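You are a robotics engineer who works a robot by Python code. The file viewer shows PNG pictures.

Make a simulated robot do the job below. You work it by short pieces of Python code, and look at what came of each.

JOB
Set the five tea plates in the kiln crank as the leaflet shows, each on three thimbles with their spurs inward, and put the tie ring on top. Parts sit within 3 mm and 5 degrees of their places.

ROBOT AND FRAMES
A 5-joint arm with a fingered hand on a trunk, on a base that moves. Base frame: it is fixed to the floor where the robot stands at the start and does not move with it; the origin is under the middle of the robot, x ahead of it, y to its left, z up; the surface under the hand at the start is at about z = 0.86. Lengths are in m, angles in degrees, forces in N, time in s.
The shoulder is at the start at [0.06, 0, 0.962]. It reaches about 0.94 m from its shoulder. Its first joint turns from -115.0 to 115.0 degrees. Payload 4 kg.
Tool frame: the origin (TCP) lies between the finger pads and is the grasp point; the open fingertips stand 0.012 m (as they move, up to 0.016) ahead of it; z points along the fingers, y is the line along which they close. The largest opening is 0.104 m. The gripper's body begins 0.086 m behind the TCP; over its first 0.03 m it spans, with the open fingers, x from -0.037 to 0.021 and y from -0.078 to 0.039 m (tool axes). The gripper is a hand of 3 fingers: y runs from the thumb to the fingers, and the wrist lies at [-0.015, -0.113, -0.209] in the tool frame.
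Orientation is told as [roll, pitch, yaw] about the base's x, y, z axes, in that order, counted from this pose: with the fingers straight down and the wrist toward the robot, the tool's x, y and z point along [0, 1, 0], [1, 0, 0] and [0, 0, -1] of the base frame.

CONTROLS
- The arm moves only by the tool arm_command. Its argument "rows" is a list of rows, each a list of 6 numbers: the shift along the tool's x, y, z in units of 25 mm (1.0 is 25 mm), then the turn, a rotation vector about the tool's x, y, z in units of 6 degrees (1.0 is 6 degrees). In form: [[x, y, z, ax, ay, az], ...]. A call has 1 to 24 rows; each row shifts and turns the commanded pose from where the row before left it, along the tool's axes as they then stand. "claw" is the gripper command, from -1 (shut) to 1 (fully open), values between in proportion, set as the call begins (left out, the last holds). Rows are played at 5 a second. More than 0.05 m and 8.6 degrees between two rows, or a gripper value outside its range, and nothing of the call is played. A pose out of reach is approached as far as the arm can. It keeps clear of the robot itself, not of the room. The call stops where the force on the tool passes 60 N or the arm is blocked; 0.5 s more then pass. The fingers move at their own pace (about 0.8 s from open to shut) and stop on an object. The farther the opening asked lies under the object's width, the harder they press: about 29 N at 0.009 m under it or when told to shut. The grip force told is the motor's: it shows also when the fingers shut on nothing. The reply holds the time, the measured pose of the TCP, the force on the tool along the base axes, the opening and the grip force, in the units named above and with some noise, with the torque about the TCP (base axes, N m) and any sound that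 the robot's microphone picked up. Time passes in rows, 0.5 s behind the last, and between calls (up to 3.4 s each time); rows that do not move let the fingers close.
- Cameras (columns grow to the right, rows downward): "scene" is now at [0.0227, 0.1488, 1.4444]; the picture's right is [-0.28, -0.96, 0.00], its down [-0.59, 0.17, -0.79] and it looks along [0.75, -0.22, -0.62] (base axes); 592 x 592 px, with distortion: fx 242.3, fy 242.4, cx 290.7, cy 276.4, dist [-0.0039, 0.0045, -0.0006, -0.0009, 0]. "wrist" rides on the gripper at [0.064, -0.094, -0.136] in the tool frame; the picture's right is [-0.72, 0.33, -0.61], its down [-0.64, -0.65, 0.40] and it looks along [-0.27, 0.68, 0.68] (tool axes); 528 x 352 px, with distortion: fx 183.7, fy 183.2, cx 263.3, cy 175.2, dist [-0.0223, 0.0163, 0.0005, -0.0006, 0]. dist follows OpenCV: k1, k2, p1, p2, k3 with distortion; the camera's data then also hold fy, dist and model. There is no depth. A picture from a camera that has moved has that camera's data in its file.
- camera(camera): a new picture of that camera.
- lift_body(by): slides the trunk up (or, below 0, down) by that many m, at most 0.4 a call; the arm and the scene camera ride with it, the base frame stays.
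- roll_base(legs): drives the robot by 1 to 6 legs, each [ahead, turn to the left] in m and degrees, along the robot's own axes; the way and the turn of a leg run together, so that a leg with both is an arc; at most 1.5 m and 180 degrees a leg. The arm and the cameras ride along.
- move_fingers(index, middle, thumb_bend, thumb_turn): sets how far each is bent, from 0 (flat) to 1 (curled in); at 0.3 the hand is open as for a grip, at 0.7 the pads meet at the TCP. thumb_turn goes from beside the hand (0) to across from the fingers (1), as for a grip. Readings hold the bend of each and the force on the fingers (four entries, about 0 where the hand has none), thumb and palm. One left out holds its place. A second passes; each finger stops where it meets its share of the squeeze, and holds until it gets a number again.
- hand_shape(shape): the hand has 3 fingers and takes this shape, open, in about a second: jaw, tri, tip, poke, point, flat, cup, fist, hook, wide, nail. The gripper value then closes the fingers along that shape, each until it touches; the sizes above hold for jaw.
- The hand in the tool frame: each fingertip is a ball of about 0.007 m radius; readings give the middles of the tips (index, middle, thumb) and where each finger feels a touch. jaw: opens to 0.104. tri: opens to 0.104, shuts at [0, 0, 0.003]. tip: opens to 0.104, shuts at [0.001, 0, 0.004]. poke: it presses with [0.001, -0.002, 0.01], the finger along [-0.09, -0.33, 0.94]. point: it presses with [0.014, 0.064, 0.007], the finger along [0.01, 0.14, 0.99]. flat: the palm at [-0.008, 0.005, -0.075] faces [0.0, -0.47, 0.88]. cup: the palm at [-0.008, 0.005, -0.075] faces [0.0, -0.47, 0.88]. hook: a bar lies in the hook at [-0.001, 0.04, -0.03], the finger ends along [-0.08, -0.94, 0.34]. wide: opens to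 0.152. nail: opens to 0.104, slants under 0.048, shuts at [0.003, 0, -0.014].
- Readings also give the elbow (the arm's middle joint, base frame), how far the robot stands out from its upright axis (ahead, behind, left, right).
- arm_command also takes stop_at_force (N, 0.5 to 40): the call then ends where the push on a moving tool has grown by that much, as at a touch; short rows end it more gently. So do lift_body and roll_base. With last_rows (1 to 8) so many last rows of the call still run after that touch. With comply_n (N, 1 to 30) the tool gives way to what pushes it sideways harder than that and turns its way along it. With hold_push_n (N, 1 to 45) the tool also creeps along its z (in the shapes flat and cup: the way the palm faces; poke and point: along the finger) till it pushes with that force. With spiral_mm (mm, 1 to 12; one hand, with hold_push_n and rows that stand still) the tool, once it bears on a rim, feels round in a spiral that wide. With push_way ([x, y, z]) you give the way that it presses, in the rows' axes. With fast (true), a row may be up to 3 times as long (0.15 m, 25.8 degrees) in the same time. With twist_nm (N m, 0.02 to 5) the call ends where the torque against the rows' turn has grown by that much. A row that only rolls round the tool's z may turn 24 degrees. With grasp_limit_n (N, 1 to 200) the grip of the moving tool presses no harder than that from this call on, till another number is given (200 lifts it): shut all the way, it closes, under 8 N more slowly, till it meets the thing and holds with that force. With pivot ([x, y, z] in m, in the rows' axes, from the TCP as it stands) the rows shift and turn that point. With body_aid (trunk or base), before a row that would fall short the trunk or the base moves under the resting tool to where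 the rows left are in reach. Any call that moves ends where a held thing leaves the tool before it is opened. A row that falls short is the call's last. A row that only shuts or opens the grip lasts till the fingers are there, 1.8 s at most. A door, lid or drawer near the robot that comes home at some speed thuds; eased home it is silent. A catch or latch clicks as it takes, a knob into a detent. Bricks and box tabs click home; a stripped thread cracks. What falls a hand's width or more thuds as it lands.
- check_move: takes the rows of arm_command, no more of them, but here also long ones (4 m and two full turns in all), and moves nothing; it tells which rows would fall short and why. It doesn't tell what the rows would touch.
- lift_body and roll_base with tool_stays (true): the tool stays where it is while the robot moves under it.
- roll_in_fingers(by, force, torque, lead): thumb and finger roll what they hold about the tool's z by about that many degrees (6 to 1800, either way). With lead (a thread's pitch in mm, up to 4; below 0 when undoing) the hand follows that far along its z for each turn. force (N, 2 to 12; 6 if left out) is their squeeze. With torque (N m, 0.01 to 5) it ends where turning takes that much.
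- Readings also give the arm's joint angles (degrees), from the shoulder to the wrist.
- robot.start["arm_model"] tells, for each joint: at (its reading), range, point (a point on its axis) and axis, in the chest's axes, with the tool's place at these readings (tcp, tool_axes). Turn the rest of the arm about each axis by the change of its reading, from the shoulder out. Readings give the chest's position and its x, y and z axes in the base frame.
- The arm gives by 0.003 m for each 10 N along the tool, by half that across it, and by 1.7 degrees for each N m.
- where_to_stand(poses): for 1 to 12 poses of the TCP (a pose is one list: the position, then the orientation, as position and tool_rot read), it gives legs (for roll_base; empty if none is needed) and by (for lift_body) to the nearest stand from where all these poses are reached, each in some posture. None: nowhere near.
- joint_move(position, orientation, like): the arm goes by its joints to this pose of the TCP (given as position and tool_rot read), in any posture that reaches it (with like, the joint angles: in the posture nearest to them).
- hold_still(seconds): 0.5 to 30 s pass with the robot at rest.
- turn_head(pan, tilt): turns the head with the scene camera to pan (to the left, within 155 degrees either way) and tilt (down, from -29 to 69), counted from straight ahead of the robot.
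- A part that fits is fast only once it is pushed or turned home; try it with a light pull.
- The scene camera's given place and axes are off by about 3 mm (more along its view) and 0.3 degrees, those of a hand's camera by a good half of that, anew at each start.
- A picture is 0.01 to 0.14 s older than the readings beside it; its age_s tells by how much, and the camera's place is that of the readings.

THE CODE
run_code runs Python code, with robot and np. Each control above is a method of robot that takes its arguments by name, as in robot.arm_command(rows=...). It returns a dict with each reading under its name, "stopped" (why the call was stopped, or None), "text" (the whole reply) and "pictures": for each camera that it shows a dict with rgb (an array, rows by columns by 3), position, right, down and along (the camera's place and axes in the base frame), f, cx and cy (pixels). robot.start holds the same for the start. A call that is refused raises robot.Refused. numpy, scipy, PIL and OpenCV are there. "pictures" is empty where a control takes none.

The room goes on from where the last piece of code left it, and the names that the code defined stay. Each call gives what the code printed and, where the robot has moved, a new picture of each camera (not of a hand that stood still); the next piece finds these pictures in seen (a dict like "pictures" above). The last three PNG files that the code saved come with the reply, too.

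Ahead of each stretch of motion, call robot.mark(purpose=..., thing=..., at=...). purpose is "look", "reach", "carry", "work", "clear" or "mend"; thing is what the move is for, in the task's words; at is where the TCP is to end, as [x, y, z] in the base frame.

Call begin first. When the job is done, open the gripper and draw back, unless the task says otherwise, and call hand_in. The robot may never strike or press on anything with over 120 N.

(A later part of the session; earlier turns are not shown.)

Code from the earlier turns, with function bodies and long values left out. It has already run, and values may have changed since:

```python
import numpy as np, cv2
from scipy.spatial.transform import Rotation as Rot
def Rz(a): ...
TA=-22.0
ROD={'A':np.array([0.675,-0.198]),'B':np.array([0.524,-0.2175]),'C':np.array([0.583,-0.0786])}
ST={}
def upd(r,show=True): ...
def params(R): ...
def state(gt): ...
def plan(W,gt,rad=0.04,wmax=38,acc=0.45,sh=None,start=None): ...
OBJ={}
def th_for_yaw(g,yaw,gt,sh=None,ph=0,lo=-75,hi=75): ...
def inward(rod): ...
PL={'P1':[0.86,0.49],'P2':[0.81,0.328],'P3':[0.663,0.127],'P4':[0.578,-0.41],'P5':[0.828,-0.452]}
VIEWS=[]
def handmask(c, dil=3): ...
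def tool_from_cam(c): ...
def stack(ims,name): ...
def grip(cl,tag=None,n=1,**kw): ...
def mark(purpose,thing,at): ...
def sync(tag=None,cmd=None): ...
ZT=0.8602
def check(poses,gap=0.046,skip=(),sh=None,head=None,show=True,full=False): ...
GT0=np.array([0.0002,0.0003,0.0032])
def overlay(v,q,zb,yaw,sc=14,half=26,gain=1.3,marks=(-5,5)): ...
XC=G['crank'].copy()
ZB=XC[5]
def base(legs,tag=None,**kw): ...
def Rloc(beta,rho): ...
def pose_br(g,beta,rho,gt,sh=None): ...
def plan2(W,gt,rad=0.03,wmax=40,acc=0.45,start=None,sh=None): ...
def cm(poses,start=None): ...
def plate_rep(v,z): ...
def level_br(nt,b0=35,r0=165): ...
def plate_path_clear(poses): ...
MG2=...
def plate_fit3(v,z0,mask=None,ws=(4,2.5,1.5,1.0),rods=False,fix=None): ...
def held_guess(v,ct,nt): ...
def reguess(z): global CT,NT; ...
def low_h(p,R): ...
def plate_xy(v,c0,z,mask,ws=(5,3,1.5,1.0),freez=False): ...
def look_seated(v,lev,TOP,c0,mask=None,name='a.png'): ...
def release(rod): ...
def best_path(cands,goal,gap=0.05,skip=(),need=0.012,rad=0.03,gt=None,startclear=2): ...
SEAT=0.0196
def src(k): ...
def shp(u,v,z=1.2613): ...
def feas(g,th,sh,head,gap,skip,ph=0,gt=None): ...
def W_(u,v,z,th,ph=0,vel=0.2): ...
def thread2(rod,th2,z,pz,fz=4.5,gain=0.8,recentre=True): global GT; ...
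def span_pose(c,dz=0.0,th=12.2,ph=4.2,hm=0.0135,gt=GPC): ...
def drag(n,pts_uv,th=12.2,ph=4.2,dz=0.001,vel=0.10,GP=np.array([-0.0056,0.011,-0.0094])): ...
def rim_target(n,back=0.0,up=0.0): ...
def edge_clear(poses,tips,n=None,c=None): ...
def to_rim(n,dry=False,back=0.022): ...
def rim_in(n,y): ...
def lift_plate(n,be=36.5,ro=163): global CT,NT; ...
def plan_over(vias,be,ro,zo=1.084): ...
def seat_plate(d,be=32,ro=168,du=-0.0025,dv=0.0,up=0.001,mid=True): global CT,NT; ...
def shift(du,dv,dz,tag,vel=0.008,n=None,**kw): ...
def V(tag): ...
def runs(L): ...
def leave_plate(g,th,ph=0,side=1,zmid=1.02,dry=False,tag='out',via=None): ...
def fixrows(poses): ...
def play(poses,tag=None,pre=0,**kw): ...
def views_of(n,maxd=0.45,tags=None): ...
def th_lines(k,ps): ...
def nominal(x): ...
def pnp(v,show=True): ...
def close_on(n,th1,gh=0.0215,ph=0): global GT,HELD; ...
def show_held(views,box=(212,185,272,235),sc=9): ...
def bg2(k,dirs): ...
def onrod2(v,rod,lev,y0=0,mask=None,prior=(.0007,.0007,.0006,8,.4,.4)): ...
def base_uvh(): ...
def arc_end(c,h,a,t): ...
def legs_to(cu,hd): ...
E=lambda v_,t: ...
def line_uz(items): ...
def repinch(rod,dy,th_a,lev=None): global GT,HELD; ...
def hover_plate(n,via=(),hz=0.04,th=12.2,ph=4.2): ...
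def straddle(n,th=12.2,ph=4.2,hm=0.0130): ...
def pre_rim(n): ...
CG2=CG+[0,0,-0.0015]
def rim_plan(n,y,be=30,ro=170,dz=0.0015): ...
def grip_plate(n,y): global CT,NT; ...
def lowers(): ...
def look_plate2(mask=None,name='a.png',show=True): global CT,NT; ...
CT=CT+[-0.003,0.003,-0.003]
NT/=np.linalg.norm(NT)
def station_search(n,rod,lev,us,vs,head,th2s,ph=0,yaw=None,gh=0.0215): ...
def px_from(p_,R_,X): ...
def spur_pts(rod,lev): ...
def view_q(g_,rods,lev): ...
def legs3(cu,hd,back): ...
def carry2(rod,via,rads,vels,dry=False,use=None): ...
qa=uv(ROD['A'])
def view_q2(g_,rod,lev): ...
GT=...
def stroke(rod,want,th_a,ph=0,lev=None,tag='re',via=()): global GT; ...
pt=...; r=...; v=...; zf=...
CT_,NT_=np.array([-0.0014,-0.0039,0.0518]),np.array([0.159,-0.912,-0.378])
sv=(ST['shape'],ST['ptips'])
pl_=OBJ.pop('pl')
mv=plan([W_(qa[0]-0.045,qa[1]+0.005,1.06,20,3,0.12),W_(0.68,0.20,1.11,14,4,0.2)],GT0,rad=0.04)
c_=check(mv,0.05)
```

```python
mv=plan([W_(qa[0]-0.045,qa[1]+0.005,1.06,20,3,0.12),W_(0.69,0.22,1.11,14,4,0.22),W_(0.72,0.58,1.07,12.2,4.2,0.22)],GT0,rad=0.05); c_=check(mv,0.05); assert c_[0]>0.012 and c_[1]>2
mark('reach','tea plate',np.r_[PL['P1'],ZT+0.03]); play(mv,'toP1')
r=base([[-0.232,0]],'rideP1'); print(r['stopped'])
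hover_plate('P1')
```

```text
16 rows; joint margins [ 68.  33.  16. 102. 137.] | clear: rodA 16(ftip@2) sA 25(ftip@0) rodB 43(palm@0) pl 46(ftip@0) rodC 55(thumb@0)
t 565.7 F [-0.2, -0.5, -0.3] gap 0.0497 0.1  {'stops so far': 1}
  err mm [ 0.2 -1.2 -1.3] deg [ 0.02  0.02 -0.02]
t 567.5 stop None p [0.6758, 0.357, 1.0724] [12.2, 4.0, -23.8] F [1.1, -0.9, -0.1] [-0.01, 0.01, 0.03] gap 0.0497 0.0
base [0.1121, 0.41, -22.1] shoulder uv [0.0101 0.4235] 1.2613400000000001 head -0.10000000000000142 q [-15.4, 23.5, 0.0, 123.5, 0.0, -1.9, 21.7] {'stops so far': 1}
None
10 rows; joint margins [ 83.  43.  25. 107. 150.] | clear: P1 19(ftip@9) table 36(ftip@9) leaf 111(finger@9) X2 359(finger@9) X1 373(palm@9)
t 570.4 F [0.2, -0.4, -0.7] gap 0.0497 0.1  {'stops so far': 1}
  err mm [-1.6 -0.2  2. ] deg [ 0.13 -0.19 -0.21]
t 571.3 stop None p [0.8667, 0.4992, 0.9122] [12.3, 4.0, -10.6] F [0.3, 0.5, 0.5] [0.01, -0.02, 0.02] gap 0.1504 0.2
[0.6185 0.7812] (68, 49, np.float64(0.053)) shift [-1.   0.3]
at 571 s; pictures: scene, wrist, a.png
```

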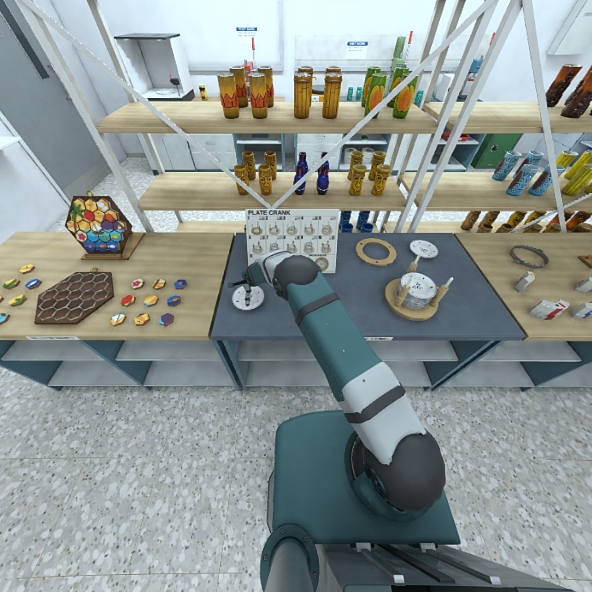

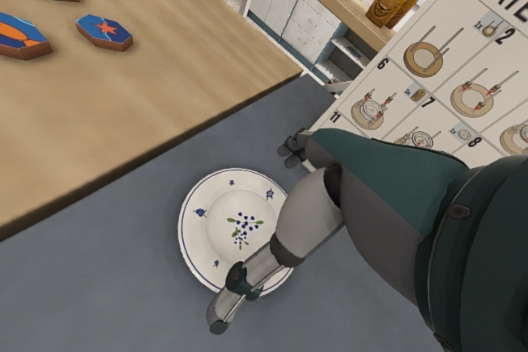

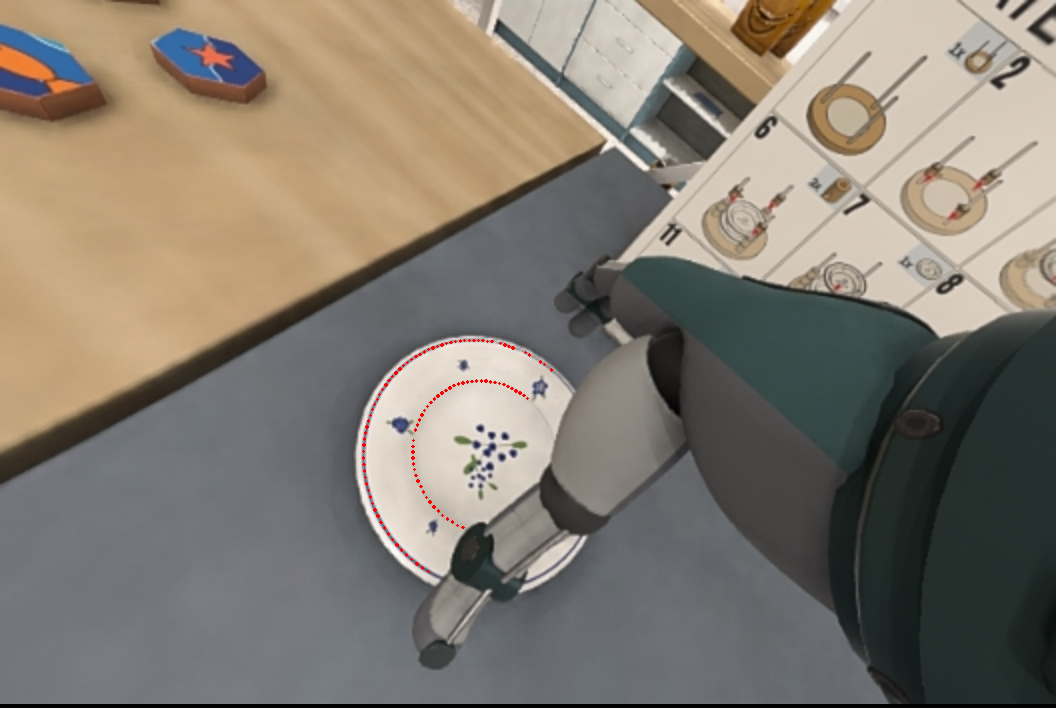

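```python
OBJ['P1']=(np.array(PL['P1']),0.072,0.877)
y=straddle('P1'); print(y)
```

```text
6 rows; joint margins [ 83.  82.  64. 107. 150.] | clear: table 2(ftip@4) leaf 64(ftip@3) X2 332(ftip@1) X1 352(finger@3) M4 430(finger@3)
t 572.9 F [1.1, 0.2, 0.4] gap 0.1521 0.0  {'stops so far': 1}
  err mm [ 0.8  1.1 -2.2] deg [-0.08 -0.05  0.32]
[17.2, 11.4, 26.4] [[0.0062, 0.0816, -0.0156], [-0.0109, 0.0827, -0.0134], [-0.0003, -0.0838, -0.0142]] [0.0, 0.1, 0.0, 0.0, 0.0, 0.0]
t 574.2 stop None p [0.8602, 0.5019, 0.8677] [12.2, 4.1, -10.0] F [-0.8, 0.9, 0.4] [0.03, 0.05, 0.03] gap 0.1358 0.3
[[0.0062, 0.0816, -0.0156], [-0.0109, 0.0827, -0.0134], [0.0067, -0.0685, -0.002]] [0.0, 0.2, 0.0, 0.0, 0.9, 0.1] [0.15, 0.16, 0.21, 0.99] [17.5, 11.7, 15.2]
(75, 44, np.float64(0.045)) 0.015555427833817137
centre [0.8685 0.493  0.8758] uv [0.6205 0.7824] far edge down -0.1 left down 0.0 | tool: c [-0.0054  0.0089 -0.0107] n [ 0.208 -0.072 -0.975] pitch -85.8 | tips r,z [(np.float64(73.8), 1.9), (np.float64(73.9), -3.8), (np.float64(78.8), -0.4)]
[0.8685 0.493  0.8758 0.1036 0.004 ]
at 574 s; pictures: scene, wrist
```

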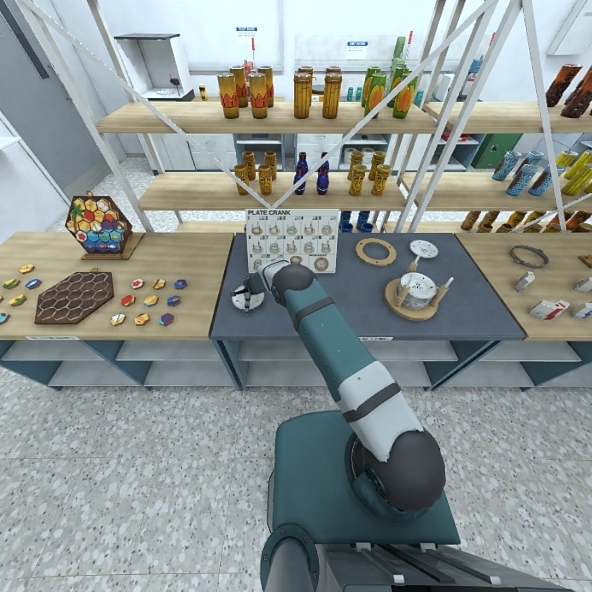

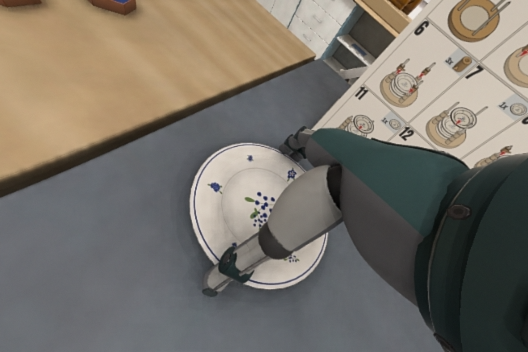

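```python
y=drag('P1',[(0.458,0.618)],vel=0.09)
```

```text
16 rows; joint margins [ 83.  73.  27.  86. 150.] | clear: table 4(ftip@0) leaf 70(ftip@0) X2 337(ftip@0) X1 356(finger@0) sC 407(wrist@15)
t 577.8 F [1.2, -0.6, 1.7] gap 0.134 2.6  {'stops so far': 1}
  err mm [-0.4 -1.2  0.1] deg [-0.1  -0.03  0.13]
[[0.0064, 0.0835, -0.0159], [-0.0115, 0.0851, -0.0131], [0.0018, -0.0642, -0.0008]] [1.3, 1.9, 0.1, 0.1, 2.3, 0.1] [np.float64(18.8), np.float64(12.2), np.float64(13.8)]
(73, 42, np.float64(0.042)) 0.016204104860092383
centre [0.6559 0.3983 0.8764] uv [0.459 0.615] far edge down 0.1 left down 0.2 | tool: c [-0.0071  0.0117 -0.0108] n [ 0.21  -0.077 -0.975] pitch -85.5 | tips r,z [(np.float64(73.2), 2.3), (np.float64(73.5), -4.3), (np.float64(77.0), -2.0)]
at 578 s; pictures: scene, wrist, a.png
```

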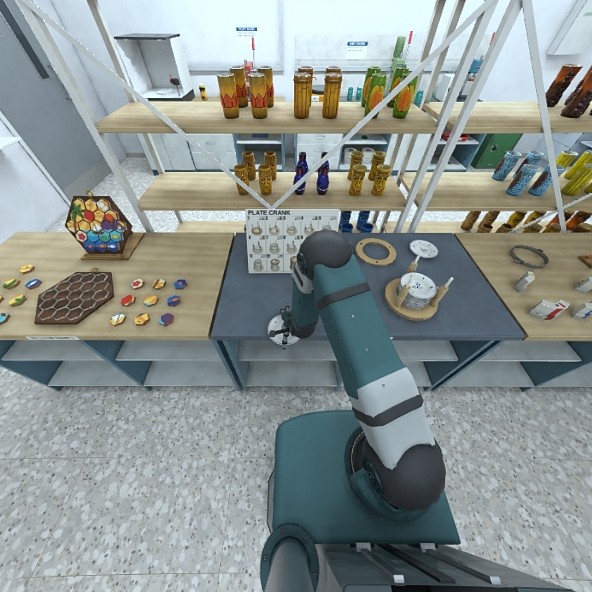

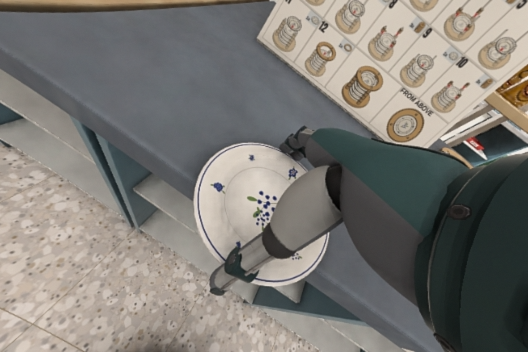

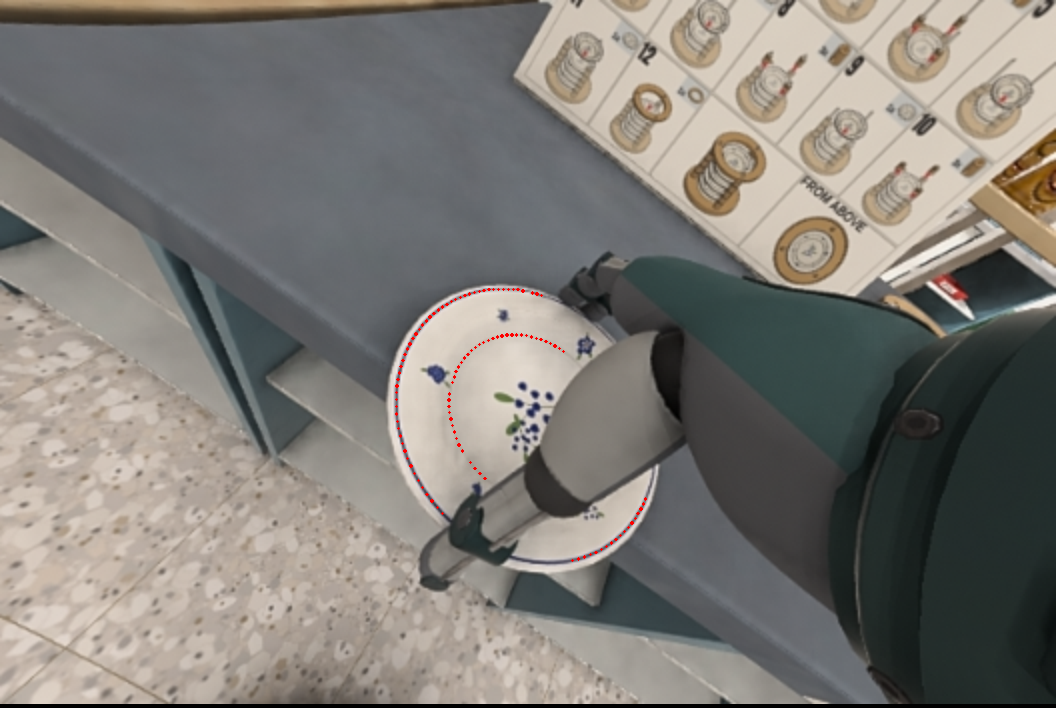

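```python
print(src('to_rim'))
y=pre_rim('P1')
```

```text
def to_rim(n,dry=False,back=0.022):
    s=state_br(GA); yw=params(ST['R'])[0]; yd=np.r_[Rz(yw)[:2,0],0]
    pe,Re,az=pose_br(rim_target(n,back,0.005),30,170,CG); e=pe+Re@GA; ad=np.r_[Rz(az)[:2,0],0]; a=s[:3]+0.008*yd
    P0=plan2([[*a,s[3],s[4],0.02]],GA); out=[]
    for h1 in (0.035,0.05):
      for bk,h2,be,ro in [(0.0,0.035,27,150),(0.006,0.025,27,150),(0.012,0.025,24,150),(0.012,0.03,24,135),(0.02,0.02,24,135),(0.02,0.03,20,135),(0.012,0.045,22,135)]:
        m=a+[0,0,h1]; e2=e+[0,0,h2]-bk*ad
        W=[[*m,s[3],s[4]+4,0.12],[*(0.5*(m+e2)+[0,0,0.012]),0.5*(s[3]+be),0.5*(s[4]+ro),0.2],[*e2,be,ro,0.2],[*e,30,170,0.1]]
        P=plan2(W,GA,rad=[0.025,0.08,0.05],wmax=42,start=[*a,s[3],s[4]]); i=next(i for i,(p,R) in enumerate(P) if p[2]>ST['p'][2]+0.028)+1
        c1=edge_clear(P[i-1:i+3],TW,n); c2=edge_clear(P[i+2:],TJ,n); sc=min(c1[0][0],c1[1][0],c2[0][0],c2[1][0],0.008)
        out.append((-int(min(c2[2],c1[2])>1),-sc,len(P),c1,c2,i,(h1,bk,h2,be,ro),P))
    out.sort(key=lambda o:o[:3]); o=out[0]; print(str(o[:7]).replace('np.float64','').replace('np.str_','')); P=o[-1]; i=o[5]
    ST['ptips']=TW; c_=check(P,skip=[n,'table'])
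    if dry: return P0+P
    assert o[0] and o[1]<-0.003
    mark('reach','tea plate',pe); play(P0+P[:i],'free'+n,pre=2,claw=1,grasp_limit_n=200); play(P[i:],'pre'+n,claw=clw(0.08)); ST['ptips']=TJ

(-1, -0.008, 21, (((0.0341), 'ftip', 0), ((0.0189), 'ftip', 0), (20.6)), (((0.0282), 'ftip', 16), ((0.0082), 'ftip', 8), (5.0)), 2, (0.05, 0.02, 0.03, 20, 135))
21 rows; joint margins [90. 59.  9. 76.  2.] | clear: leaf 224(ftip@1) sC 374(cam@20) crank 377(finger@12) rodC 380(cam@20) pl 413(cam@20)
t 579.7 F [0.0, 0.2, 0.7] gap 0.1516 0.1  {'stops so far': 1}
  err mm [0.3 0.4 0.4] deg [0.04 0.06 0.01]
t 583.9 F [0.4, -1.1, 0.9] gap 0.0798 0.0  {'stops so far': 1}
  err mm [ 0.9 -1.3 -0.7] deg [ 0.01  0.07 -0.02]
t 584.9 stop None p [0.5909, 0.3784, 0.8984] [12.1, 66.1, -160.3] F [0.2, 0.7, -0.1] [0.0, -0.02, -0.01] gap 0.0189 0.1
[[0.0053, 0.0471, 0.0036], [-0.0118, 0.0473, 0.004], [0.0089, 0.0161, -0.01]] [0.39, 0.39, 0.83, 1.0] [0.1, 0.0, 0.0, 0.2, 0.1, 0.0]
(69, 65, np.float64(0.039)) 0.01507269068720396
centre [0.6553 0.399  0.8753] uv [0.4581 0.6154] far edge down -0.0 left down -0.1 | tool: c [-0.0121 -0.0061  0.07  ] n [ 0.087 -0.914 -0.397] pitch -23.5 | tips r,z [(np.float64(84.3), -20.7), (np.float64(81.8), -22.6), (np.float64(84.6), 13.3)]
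at 585 s; pictures: scene, wrist, a.png
```

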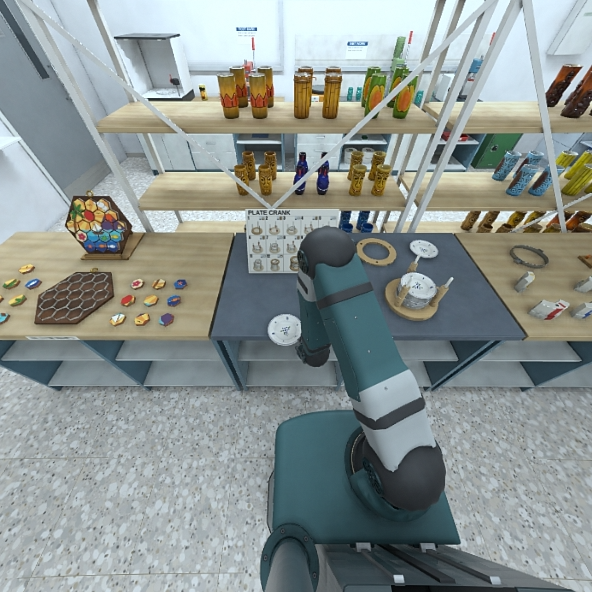

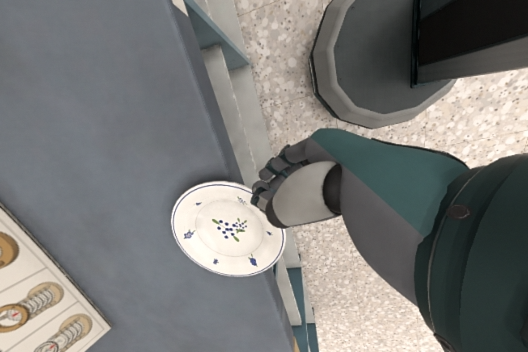

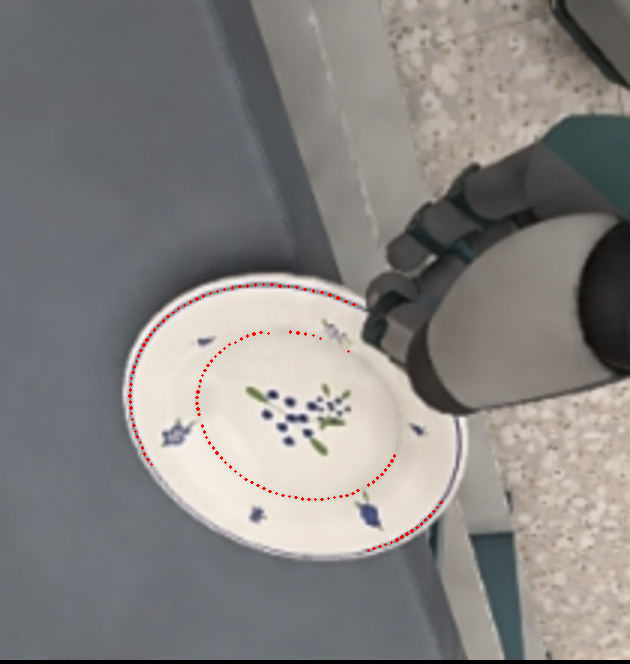

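```python
ST['ptips']=np.array(ST['r']['fingertips'])
poses,c=rim_plan('P1',y); c_=check(poses,skip=['P1','table']); print(edge_clear(poses,ST['ptips'])); cm(poses)
mark('reach','tea plate',poses[-1][0]); r=play(poses+[poses[-1]],'rimP1',stop_at_force=4); print(r['stopped'],r['finger forces'],r['fingertips'])
v=ST['c']; y,q_,pts=plate_fit3(v,np.r_[PL['P1'],ZT+0.016,0,0],mask=MG2|handmask(v,3)); print(q_,y[2]-ZT); plate_rep(v,y); print('target',CG2)
```

```text
5 rows; joint margins [89. 70. 11. 77.  2.] | clear: leaf 345(ttip@4) sC 373(cam@4) rodC 379(cam@0) crank 397(cam@4) pl 411(cam@4)
((np.float64(0.009), 'ftip', 4), (1,), np.float64(5.0))
every row is in reach
fingertips at the last pose, as now bent (base frame): [[0.598, 0.372, 0.853], [0.596, 0.389, 0.852], [0.598, 0.372, 0.887]]
t 586.5 F [-0.5, 0.7, -0.8] gap 0.0177 0.1  {'stops so far': 1}
  err mm [-1.  0.  1.] deg [ 0.11  0.03 -0.08]
None [0.1, 0.0, 0.0, 0.1, 0.0, 0.0] [[0.0053, 0.0471, 0.0036], [-0.0118, 0.0473, 0.004], [0.0092, 0.0175, -0.0103]]
(67, 57, np.float64(0.042)) 0.015618501392668294
centre [0.6549 0.3991 0.8758] uv [0.4577 0.6154] far edge down -0.0 left down -0.1 | tool: c [-0.0107  0.0005  0.0494] n [ 0.086 -0.914 -0.396] pitch -23.4 | tips r,z [(np.float64(63.2), -23.1), (np.float64(60.2), -24.9), (np.float64(64.4), 9.8)]
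target [-0.0105 -0.0018  0.0478]
at 587 s; pictures: scene, wrist
```

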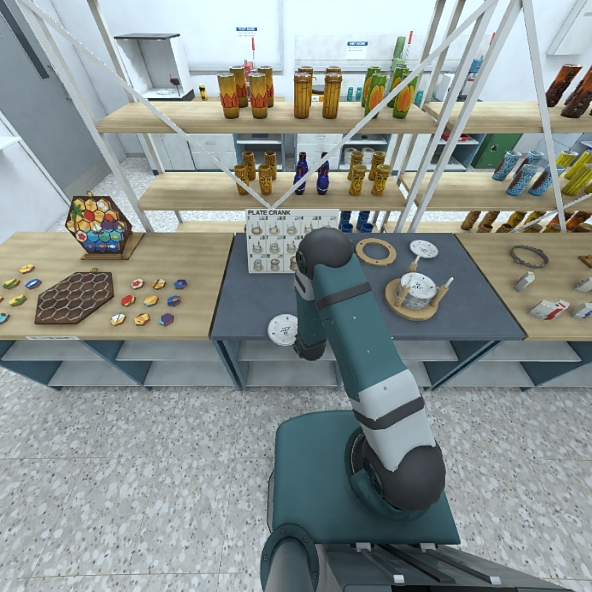

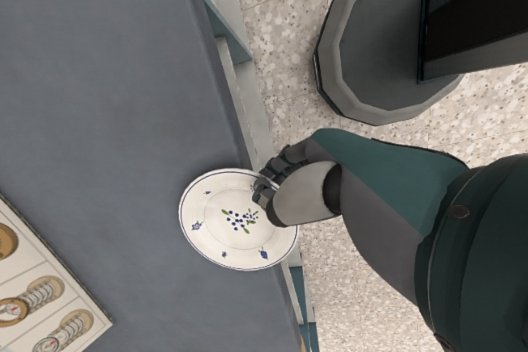

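```python
y,r=grip_plate('P1',y); ST['ptips']=np.array(r['fingertips'])
if max(r['finger forces'])>12: y=lift_plate('P1',be=38,ro=161)
```

```text
t 588.5 stop None p [0.6112, 0.3829, 0.8966] [12.1, 66.2, -160.1] F [-0.4, -0.6, -0.8] [-0.04, -0.02, 0.0] gap 0.0045 23.2
[[0.0079, 0.0276, 0.0087], [-0.0122, 0.0221, 0.0051], [0.0062, 0.016, -0.0069]] [0.5, 0.57, 0.82, 1.0] [11.2, 12.1, 0.0, 0.1, 23.5, 0.0] [[0.0095, 0.0256, -0.0042], [-0.0112, 0.0175, 0.0035], [0.0035, 0.0184, -0.0009]] [-0.02, -0.25, -0.19]
(84, 68, np.float64(0.053)) 0.019748372989218277
centre [0.6612 0.4022 0.8799] uv [0.4623 0.6206] far edge down 2.0 left down -5.6 | tool: c [-0.0125 -0.0061  0.0539] n [ 0.182 -0.914 -0.361] pitch -21.6 | tips r,z [(np.float64(59.0), -10.8), (np.float64(55.8), -8.1), (np.float64(67.2), 5.2)]
[ 32.9728 160.411 ]
((np.float64(0.0071), 'ftip', 0), (1,), np.float64(6.6))
t 590.3 F [0.4, 0.3, -1.7] gap 0.0044 21.9  {'stops so far': 1}
  err mm [-0.4  1.5  0.3] deg [ 0.12 -0.14  0.04]
[[0.0067, 0.0287, 0.0072], [-0.0122, 0.0221, 0.0051], [0.0062, 0.016, -0.0069]] [0.5, 0.58, 0.81, 1.0] [11.6, 10.8, 0.0, 0.0, 20.7, 0.0]
(67, 67, np.float64(0.039))
centre [0.6735 0.4006 0.9092] uv [0.4744 0.6237] far edge down 2.9 left down -5.7 | tool: c [-0.0128 -0.0004  0.0564] n [ 0.297 -0.928 -0.226] pitch -13.7 | tips r,z [(np.float64(59.5), -10.0), (np.float64(55.3), -9.0), (np.float64(67.9), 4.8)]
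[ 42.3441 153.8428]
at 590 s; pictures: scene, wrist, a.png
```

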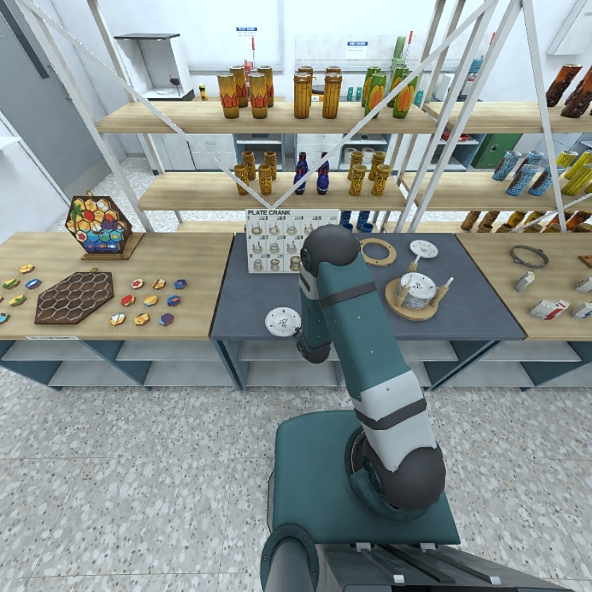

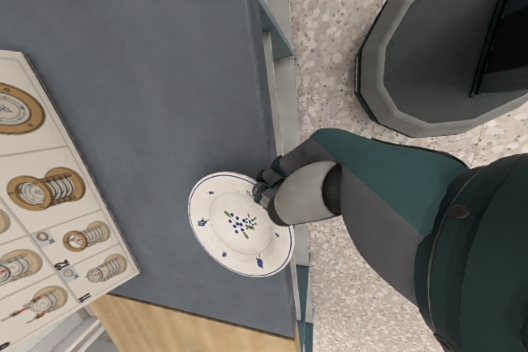

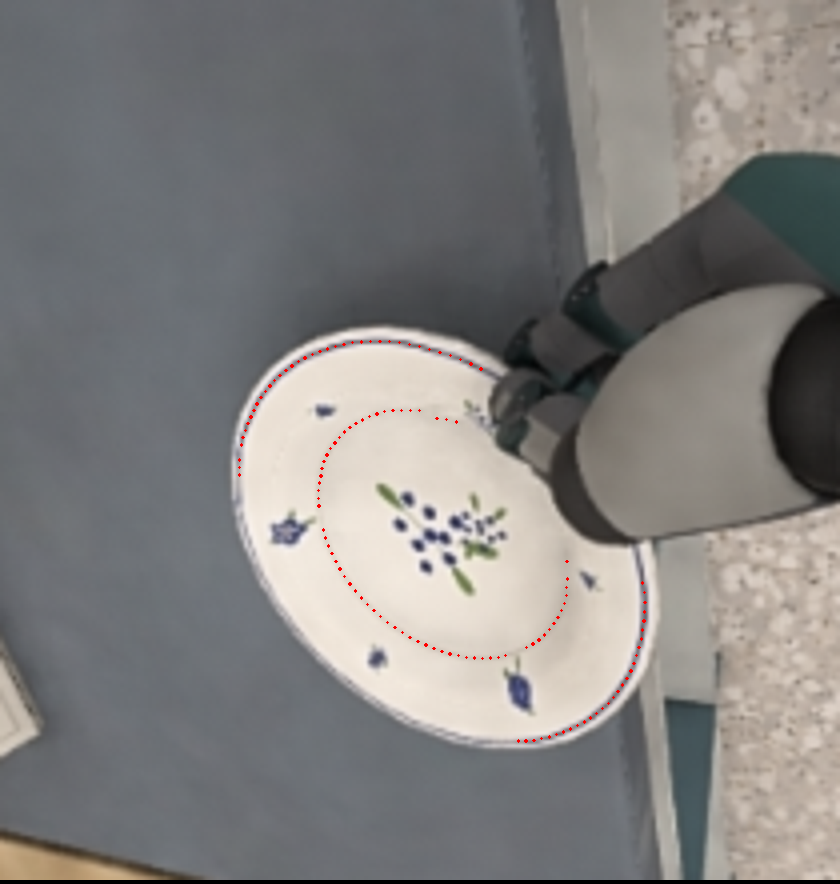

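```python
print([v['tag'] for v in VIEWS if v['rgb'].shape[1]==528 and any(s in str(v['tag']) for s in ('P2','P4','seatP','overP','low'))])
CTs,NTs=CT.copy(),NT.copy()
for tg_ in ('gP2','upP2','gP4','upP4'):
    try:
        v=V(tg_); y_,q_,pts=plate_fit3(v,held_guess(v,np.array([-0.010,-0.003,0.053]),np.array([0.2,-0.93,-0.3])/np.linalg.norm([0.2,-0.93,-0.3])),mask=MG2,ws=(6,4,2.5,1.5,1.0)); print(tg_,q_); plate_rep(v,y_)
    except Exception as e: print(tg_,e)
sync('upP1b'); v=ST['c']; y,q_,pts=plate_fit3(v,held_guess(v,CTs,NTs),mask=MG2,ws=(6,4,2.5,1.5,1.0)); print('now',q_); CT,NT=plate_rep(v,y); print(level_br(NT))
```

```text
['preP4', 'hovP4', 'atP4', 'gripP4', 'atP4b', 'gripP4b', 'liftP4', 'atP4c', 'P4c3a', 'P4c3b', 'P4c3c', 'P4l3', 'P4l3', 'P4edge', 'P4free', 'P4rim', 'P4pinch', 'P4up', 'P4hold', 'P4down', 'P4open', 'P4g2a', 'P4g2b', 'P4g2c', 'P4g2d', 'P4over', 'P4low', 'P4seat', 'P4rel', 'P4pitch', 'P4lat', 'P4lat2', 'P4lat3', 'P4lat4', 'P4ext', 'P4lat5', 'overP3', 'lowP3', 'seatP', 'hovP2', 'wideP2', 'atP2', 'spanP2', 'edgeP2', 'freeP2', 'preP2', 'thP2', 'rimP2', 'gP2', 'upP2', 'overP2', 'lowP2', 'seatP', 'easeP2a', 'ctrP2', 'p3low']
gP2 (89, 76, np.float64(0.049))
centre [0.6048 0.2554 0.8817] uv [0.4651 0.4633] far edge down 2.4 left down -7.0 | tool: c [-0.0078 -0.0074  0.0529] n [ 0.21  -0.914 -0.348] pitch -20.8 | tips r,z [(np.float64(56.0), -9.6), (np.float64(55.0), -8.9), (np.float64(65.3), 5.7)]
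upP2 (83, 73, np.float64(0.052))
centre [0.6174 0.2534 0.9153] uv [0.4775 0.4662] far edge down -0.9 left down -4.5 | tool: c [-0.007  -0.0055  0.0543] n [ 0.273 -0.916 -0.295] pitch -17.9 | tips r,z [(np.float64(56.0), -9.2), (np.float64(55.0), -9.1), (np.float64(65.9), 5.4)]
gP4 list index out of range
upP4 list index out of range
now (67, 69, np.float64(0.039))
centre [0.6735 0.4006 0.9092] uv [0.4744 0.6237] far edge down 2.9 left down -5.7 | tool: c [-0.0128 -0.0004  0.0564] n [ 0.297 -0.928 -0.226] pitch -13.7 | tips r,z [(np.float64(59.5), -10.0), (np.float64(55.3), -9.0), (np.float64(67.9), 4.8)]
[ 42.3464 153.8441]
at 590 s; pictures: none, as the robot has not moved
```

```python
r=robot.hold_still(seconds=2); upd(r); sync('holdP1'); print(r['finger forces'],r.get('touch'),r['fingertips'])
v=ST['c']; y,q_,pts=plate_fit3(v,held_guess(v,CT,NT),mask=MG2,ws=(6,4,2.5,1.5,1.0)); print('now',q_); CT,NT=plate_rep(v,y); print(level_br(NT))
ST['ptips']=np.array(r['fingertips']); OBJ.pop('pl',None)
be,ro=level_br(NT)
poses=plan_over([(0.52,0.58,0.97,0.12),(0.58,0.33,1.115,0.2)],be,ro); cm(poses)
```

```text
t 592.3 stop None p [0.6231, 0.378, 0.9269] [35.7, 70.1, -132.1] F [-0.4, -0.8, -0.4] [-0.04, 0.08, 0.0] gap 0.0044 21.4
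[11.5, 10.8, 0.1, 0.0, 20.7, 0.0] [[0.0092, 0.0259, -0.0039], [-0.0098, 0.0182, 0.005], [0.004, 0.0198, -0.0043]] [[0.0067, 0.0287, 0.0072], [-0.0122, 0.0221, 0.0051], [0.0062, 0.016, -0.0069]]
now (67, 69, np.float64(0.036))
centre [0.6737 0.4005 0.9088] uv [0.4747 0.6237] far edge down 2.9 left down -5.7 | tool: c [-0.0128 -0.0003  0.0564] n [ 0.297 -0.928 -0.226] pitch -13.7 | tips r,z [(np.float64(59.6), -10.0), (np.float64(55.3), -9.0), (np.float64(67.9), 4.8)]
[ 42.3486 153.8414]
25 rows; joint margins [79. 37.  7. 70. 11.] | clear: table 34(ftip@0) rodC 43(ftip@19) rodB 56(ftip@24) sB 81(ftip@24) sC 82(ftip@24)
plate (np.float64(0.012), 'A', 24) ((np.float64(0.0339), 'ftip', 0), (1,), np.float64(7.2))
every row is in reach
fingertips at the last pose, as now bent (base frame): [[0.534, -0.156, 1.079], [0.545, -0.139, 1.079], [0.527, -0.145, 1.093]]
at 592 s; pictures: scene, wrist
```

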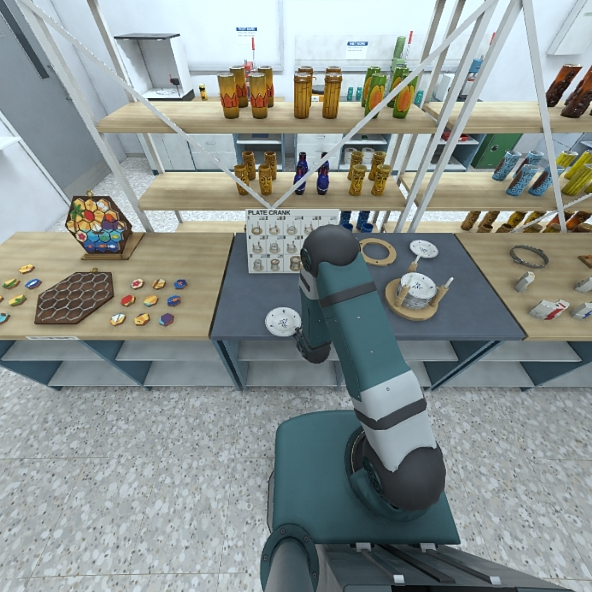

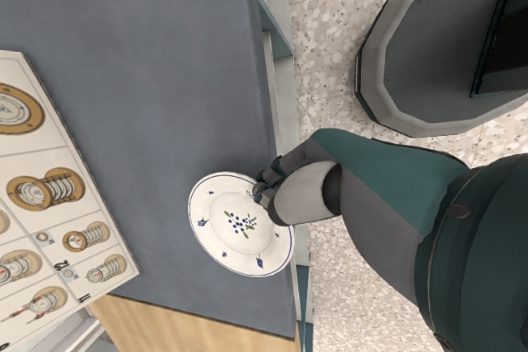

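```python
mark('carry','tea plate',np.r_[XC[:2]-0.052*Rz(TA)[:2,0],ZB+0.09+SEAT+0.026]); r=play(poses,'overP1'); print(r['finger forces'],r['fingertips'])
y,d=look_plate2(); print(level_br(NT),d)
```

```text
t 595.9 F [0.8, -0.5, -1.6] gap 0.0044 21.7  {'stops so far': 1}
t 598.8 F [-0.6, 0.2, -1.8] gap 0.0045 21.1  {'stops so far': 1}
  err mm [-1.3 -0.1  4.5] deg [-0.11 -0.   -0.06]
[11.4, 11.2, 0.2, 0.0, 21.0, 0.0] [[0.0067, 0.0287, 0.0072], [-0.0109, 0.0212, 0.0054], [0.0056, 0.016, -0.0069]]
centre [ 0.5912 -0.1676  1.0876] uv [0.6109 0.0661] far edge down 1.0 left down -0.7 | tool: c [-0.0136  0.0003  0.057 ] n [ 0.312 -0.927 -0.208] pitch -12.6 | tips r,z [(np.float64(60.1), -9.7), (np.float64(55.2), -7.9), (np.float64(68.4), 4.7)]
crank off mm [0.17 0.41 0.05] {'A': 0, 'B': 48, 'C': 12, 'base': 7, 'disc': 0} med 0.07
(78, 66, np.float64(0.048)) plate - crank (uv mm) [-0.7 -0.7] over seat 96.0 free thumb over seat 99.7 knuckle 93.0
[ 43.6361 153.1199] [0.0002 0.0004 0.0001]
at 599 s; pictures: scene, wrist, a.png
```

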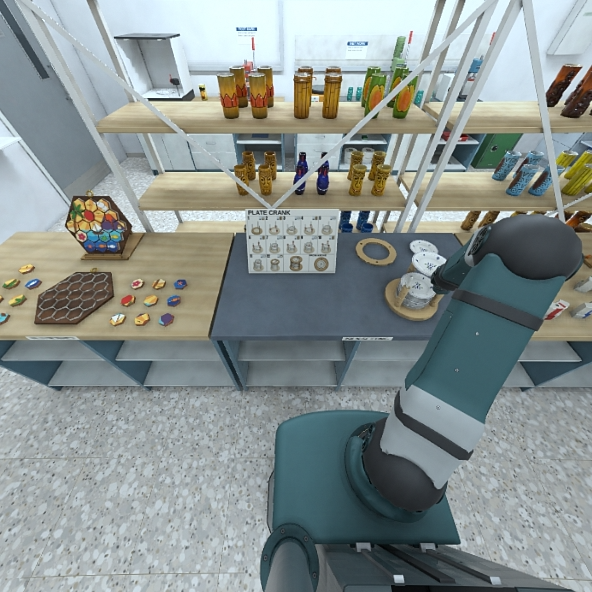

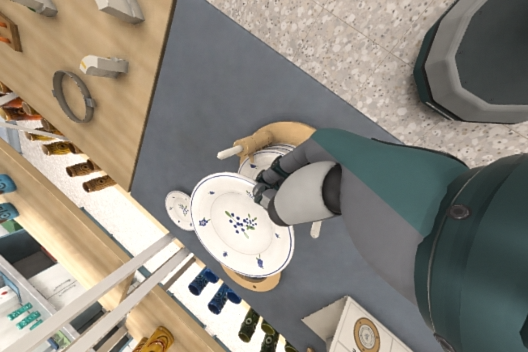

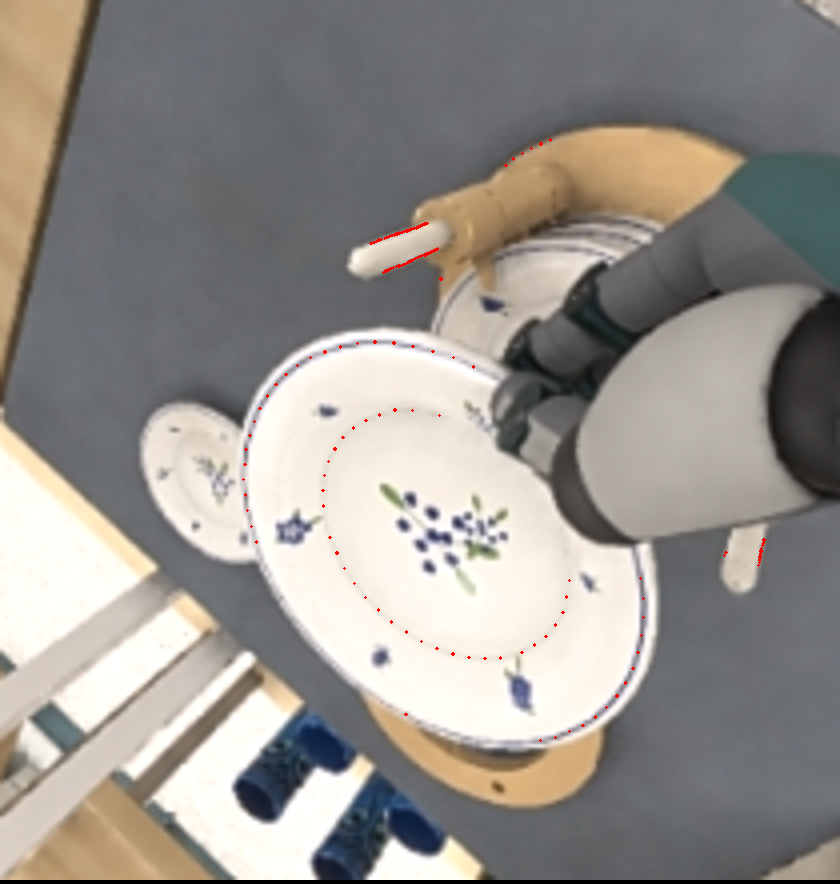

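```python
zs=ZB+0.09+SEAT
poses=plan2([[*(XC[:2]+d[:2]),zs+0.022,41.5,154.5,0.06]],CT,wmax=10,acc=0.15); c_=check(poses); print(plate_path_clear(poses))
r=play(poses+[poses[-1]],'lowP1',stop_at_force=5); print(r['stopped'],r['finger forces'],r['fingertips'])
y,d=look_plate2(); print(level_br(NT),d)
```

```text
9 rows; joint margins [ 79.  53.  38. 102.  18.] | clear: sC 44(ftip@8) sB 45(ftip@8) rodC 53(ftip@8) rodB 53(ftip@2) crank 114(palm@8)
(np.float64(0.0109), 'B', 1)
t 602.3 F [0.3, 0.1, -1.6] gap 0.0045 21.8  {'stops so far': 1}
  err mm [ 1.3 -0.  -1.6] deg [-0.13  0.06  0.24]
None [11.5, 11.2, 0.0, 0.1, 21.0, 0.0] [[0.0067, 0.0287, 0.0072], [-0.0109, 0.0212, 0.0054], [0.0056, 0.016, -0.0069]]
centre [ 0.5936 -0.1672  1.0117] uv [0.613  0.0674] far edge down 1.9 left down -1.4 | tool: c [-0.0137  0.0004  0.0571] n [ 0.312 -0.928 -0.204] pitch -12.4 | tips r,z [(np.float64(60.2), -9.7), (np.float64(55.3), -7.9), (np.float64(68.5), 4.6)]
crank off mm [0.12 0.8  0.06] {'A': 44, 'B': 48, 'C': 48, 'base': 6, 'disc': 0} med 0.08
(77, 71, np.float64(0.046)) plate - crank (uv mm) [1.6 0.3] over seat 20.1 free thumb over seat 24.6 knuckle 18.3
[ 43.8186 153.1731] [0.0001 0.0008 0.0001]
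at 602 s; pictures: scene, wrist, a.png
```

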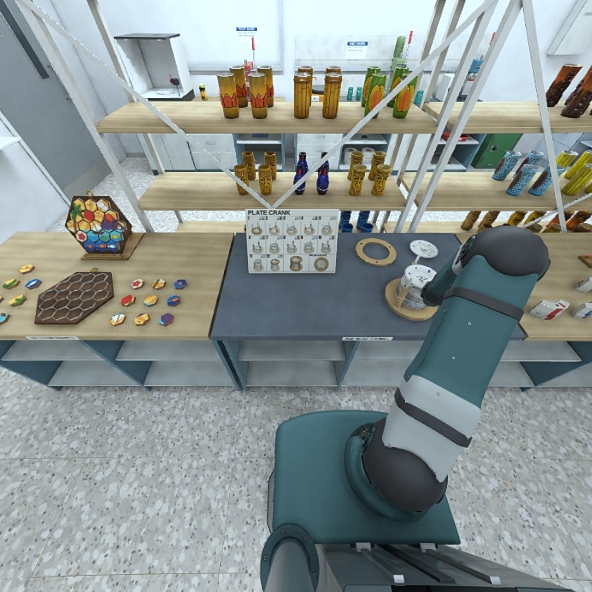

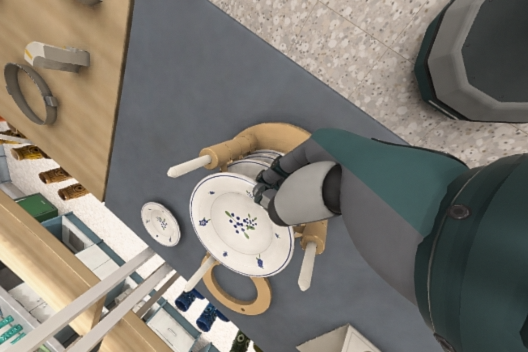

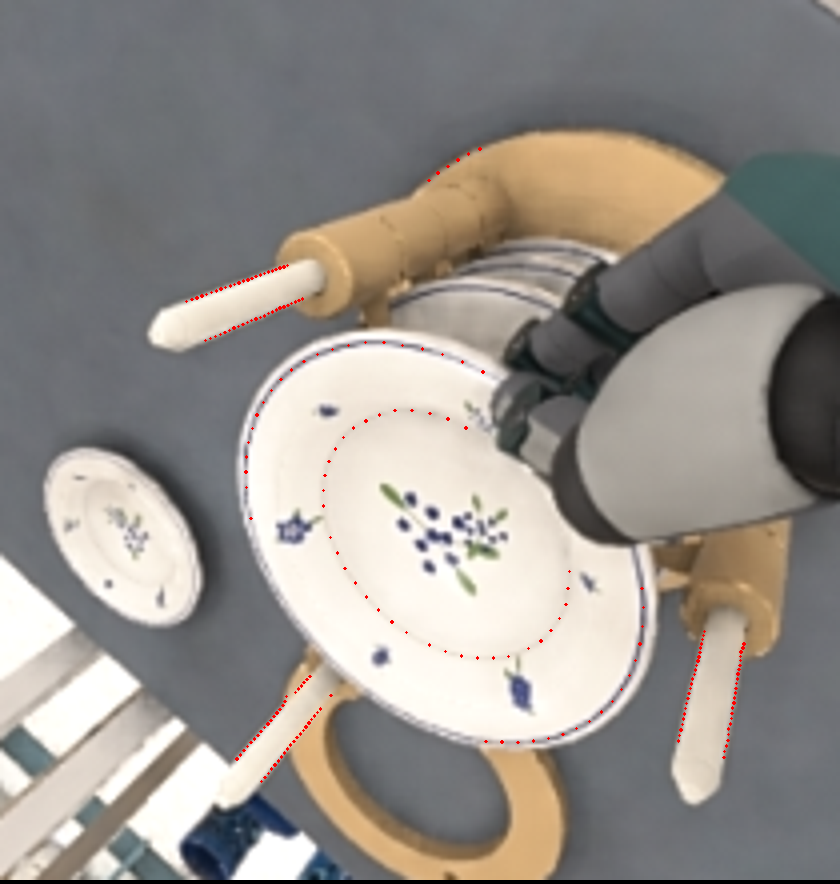

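```python
def seat_dry(be,ro,up=0.004):
    tips=np.array(ST['r']['fingertips']); HP=0.5*(tips[0]+tips[1])+0.003*NT
    nf=np.linalg.solve(Rloc(be,ro),[0,0,1.]); ax=np.cross(NT,nf); Q=Rot.from_rotvec(ax/np.linalg.norm(ax)*np.arcsin(np.linalg.norm(ax))).as_matrix(); cf=HP+Q@(CT-HP)
    zs=ZB+0.03*ST['lev']+SEAT; c=np.r_[XC[:2],zs]; pe,Re,az=pose_br(c,be,ro,cf); he=pe+Re@HP; dz=c[2]-0.0094+0.003+up-he[2]
    return round(low_h(pe+[0,0,dz],Re)-(ST['plate_top']+0.0007-ZB)*1000,1),round(np.degrees(np.arcsin(np.linalg.norm(ax))),1),round(dz*1000,1)
for be,ro in ((32,162),(34,160),(36,158),(34,157),(38,156)): print(be,ro,seat_dry(be,ro))
```

```text
32 162 (np.float64(6.8), np.float64(13.0), np.float64(3.4))
34 160 (np.float64(5.3), np.float64(10.7), np.float64(3.4))
36 158 (np.float64(3.9), np.float64(8.4), np.float64(3.4))
34 157 (np.float64(5.5), np.float64(10.1), np.float64(3.4))
38 156 (np.float64(2.6), np.float64(6.1), np.float64(3.4))
at 602 s; pictures: none, as the robot has not moved
```

```python
y,d_=seat_plate(d,be=32,ro=160.5,du=0.001,dv=0.0,up=0.004)
y,d=look_plate2(name='b.png',show=False); print(ST['r']['finger forces'],ST['r']['stopped'])
```

```text
final centre in tool [-0.0126 -0.0064  0.054 ] tips z [-0.0109 -0.0065  0.0058]
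hinge move uv [-0.3974  3.9624] -18.14335230548192 e [0. 0. 0.]
9 rows; joint margins [ 79.  63.  40. 102.  12.] | clear: sC 39(ftip@8) sB 45(ftip@0) rodC 48(ftip@8) rodB 54(ftip@0) crank 94(ftip@8)
t 604.5 F [-0.3, -0.1, -1.0] gap 0.0045 22.2  {'stops so far': 1}
  err mm [-1.6  0.4  1.3] deg [-0.07 -0.22 -0.18]
[[0.0081, 0.0285, 0.0082], [-0.0109, 0.0212, 0.0054], [0.0046, 0.0165, -0.007]] [0.5, 0.58, 0.81, 1.0] [10.5, 12.3, 0.1, 0.0, 22.8, 0.1] [[0.0091, 0.0257, -0.0019], [-0.01, 0.0192, 0.0049], [0.0025, 0.0188, -0.0027]]
(87, 67, np.float64(0.055))
centre [ 0.5923 -0.1665  0.9941] uv [0.6115 0.0675] far edge down 3.5 left down -3.1 | tool: c [-0.014  -0.0046  0.0552] n [ 0.232 -0.92  -0.316] pitch -18.9 | tips r,z [(np.float64(60.7), -10.4), (np.float64(55.7), -7.2), (np.float64(68.1), 4.6)]
crank off mm [-0.95  0.89  1.43] {'A': 48, 'B': 48, 'C': 48, 'base': 5, 'disc': 15} med 0.08
plate - crank (uv mm) [1.1544 0.7499] z above base 110.7
[ 36.3121 156.8813] [-0.0009  0.0009  0.0014] knuckle over lower rim mm 6.6
centre [ 0.5923 -0.1665  0.9941] uv [0.6115 0.0675] far edge down 3.5 left down -3.1 | tool: c [-0.014  -0.0046  0.0552] n [ 0.232 -0.92  -0.316] pitch -18.9 | tips r,z [(np.float64(60.7), -10.4), (np.float64(55.7), -7.2), (np.float64(68.1), 4.6)]
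crank off mm [-0.96  0.89  0.06] {'A': 48, 'B': 48, 'C': 48, 'base': 5, 'disc': 0} med 0.08
(87, 67, np.float64(0.055)) plate - crank (uv mm) [1.2 0.8] over seat 2.5 free thumb over seat 9.0 knuckle 7.9
[10.5, 12.3, 0.1, 0.0, 22.8, 0.1] None
at 605 s; pictures: scene, wrist, a.png
```

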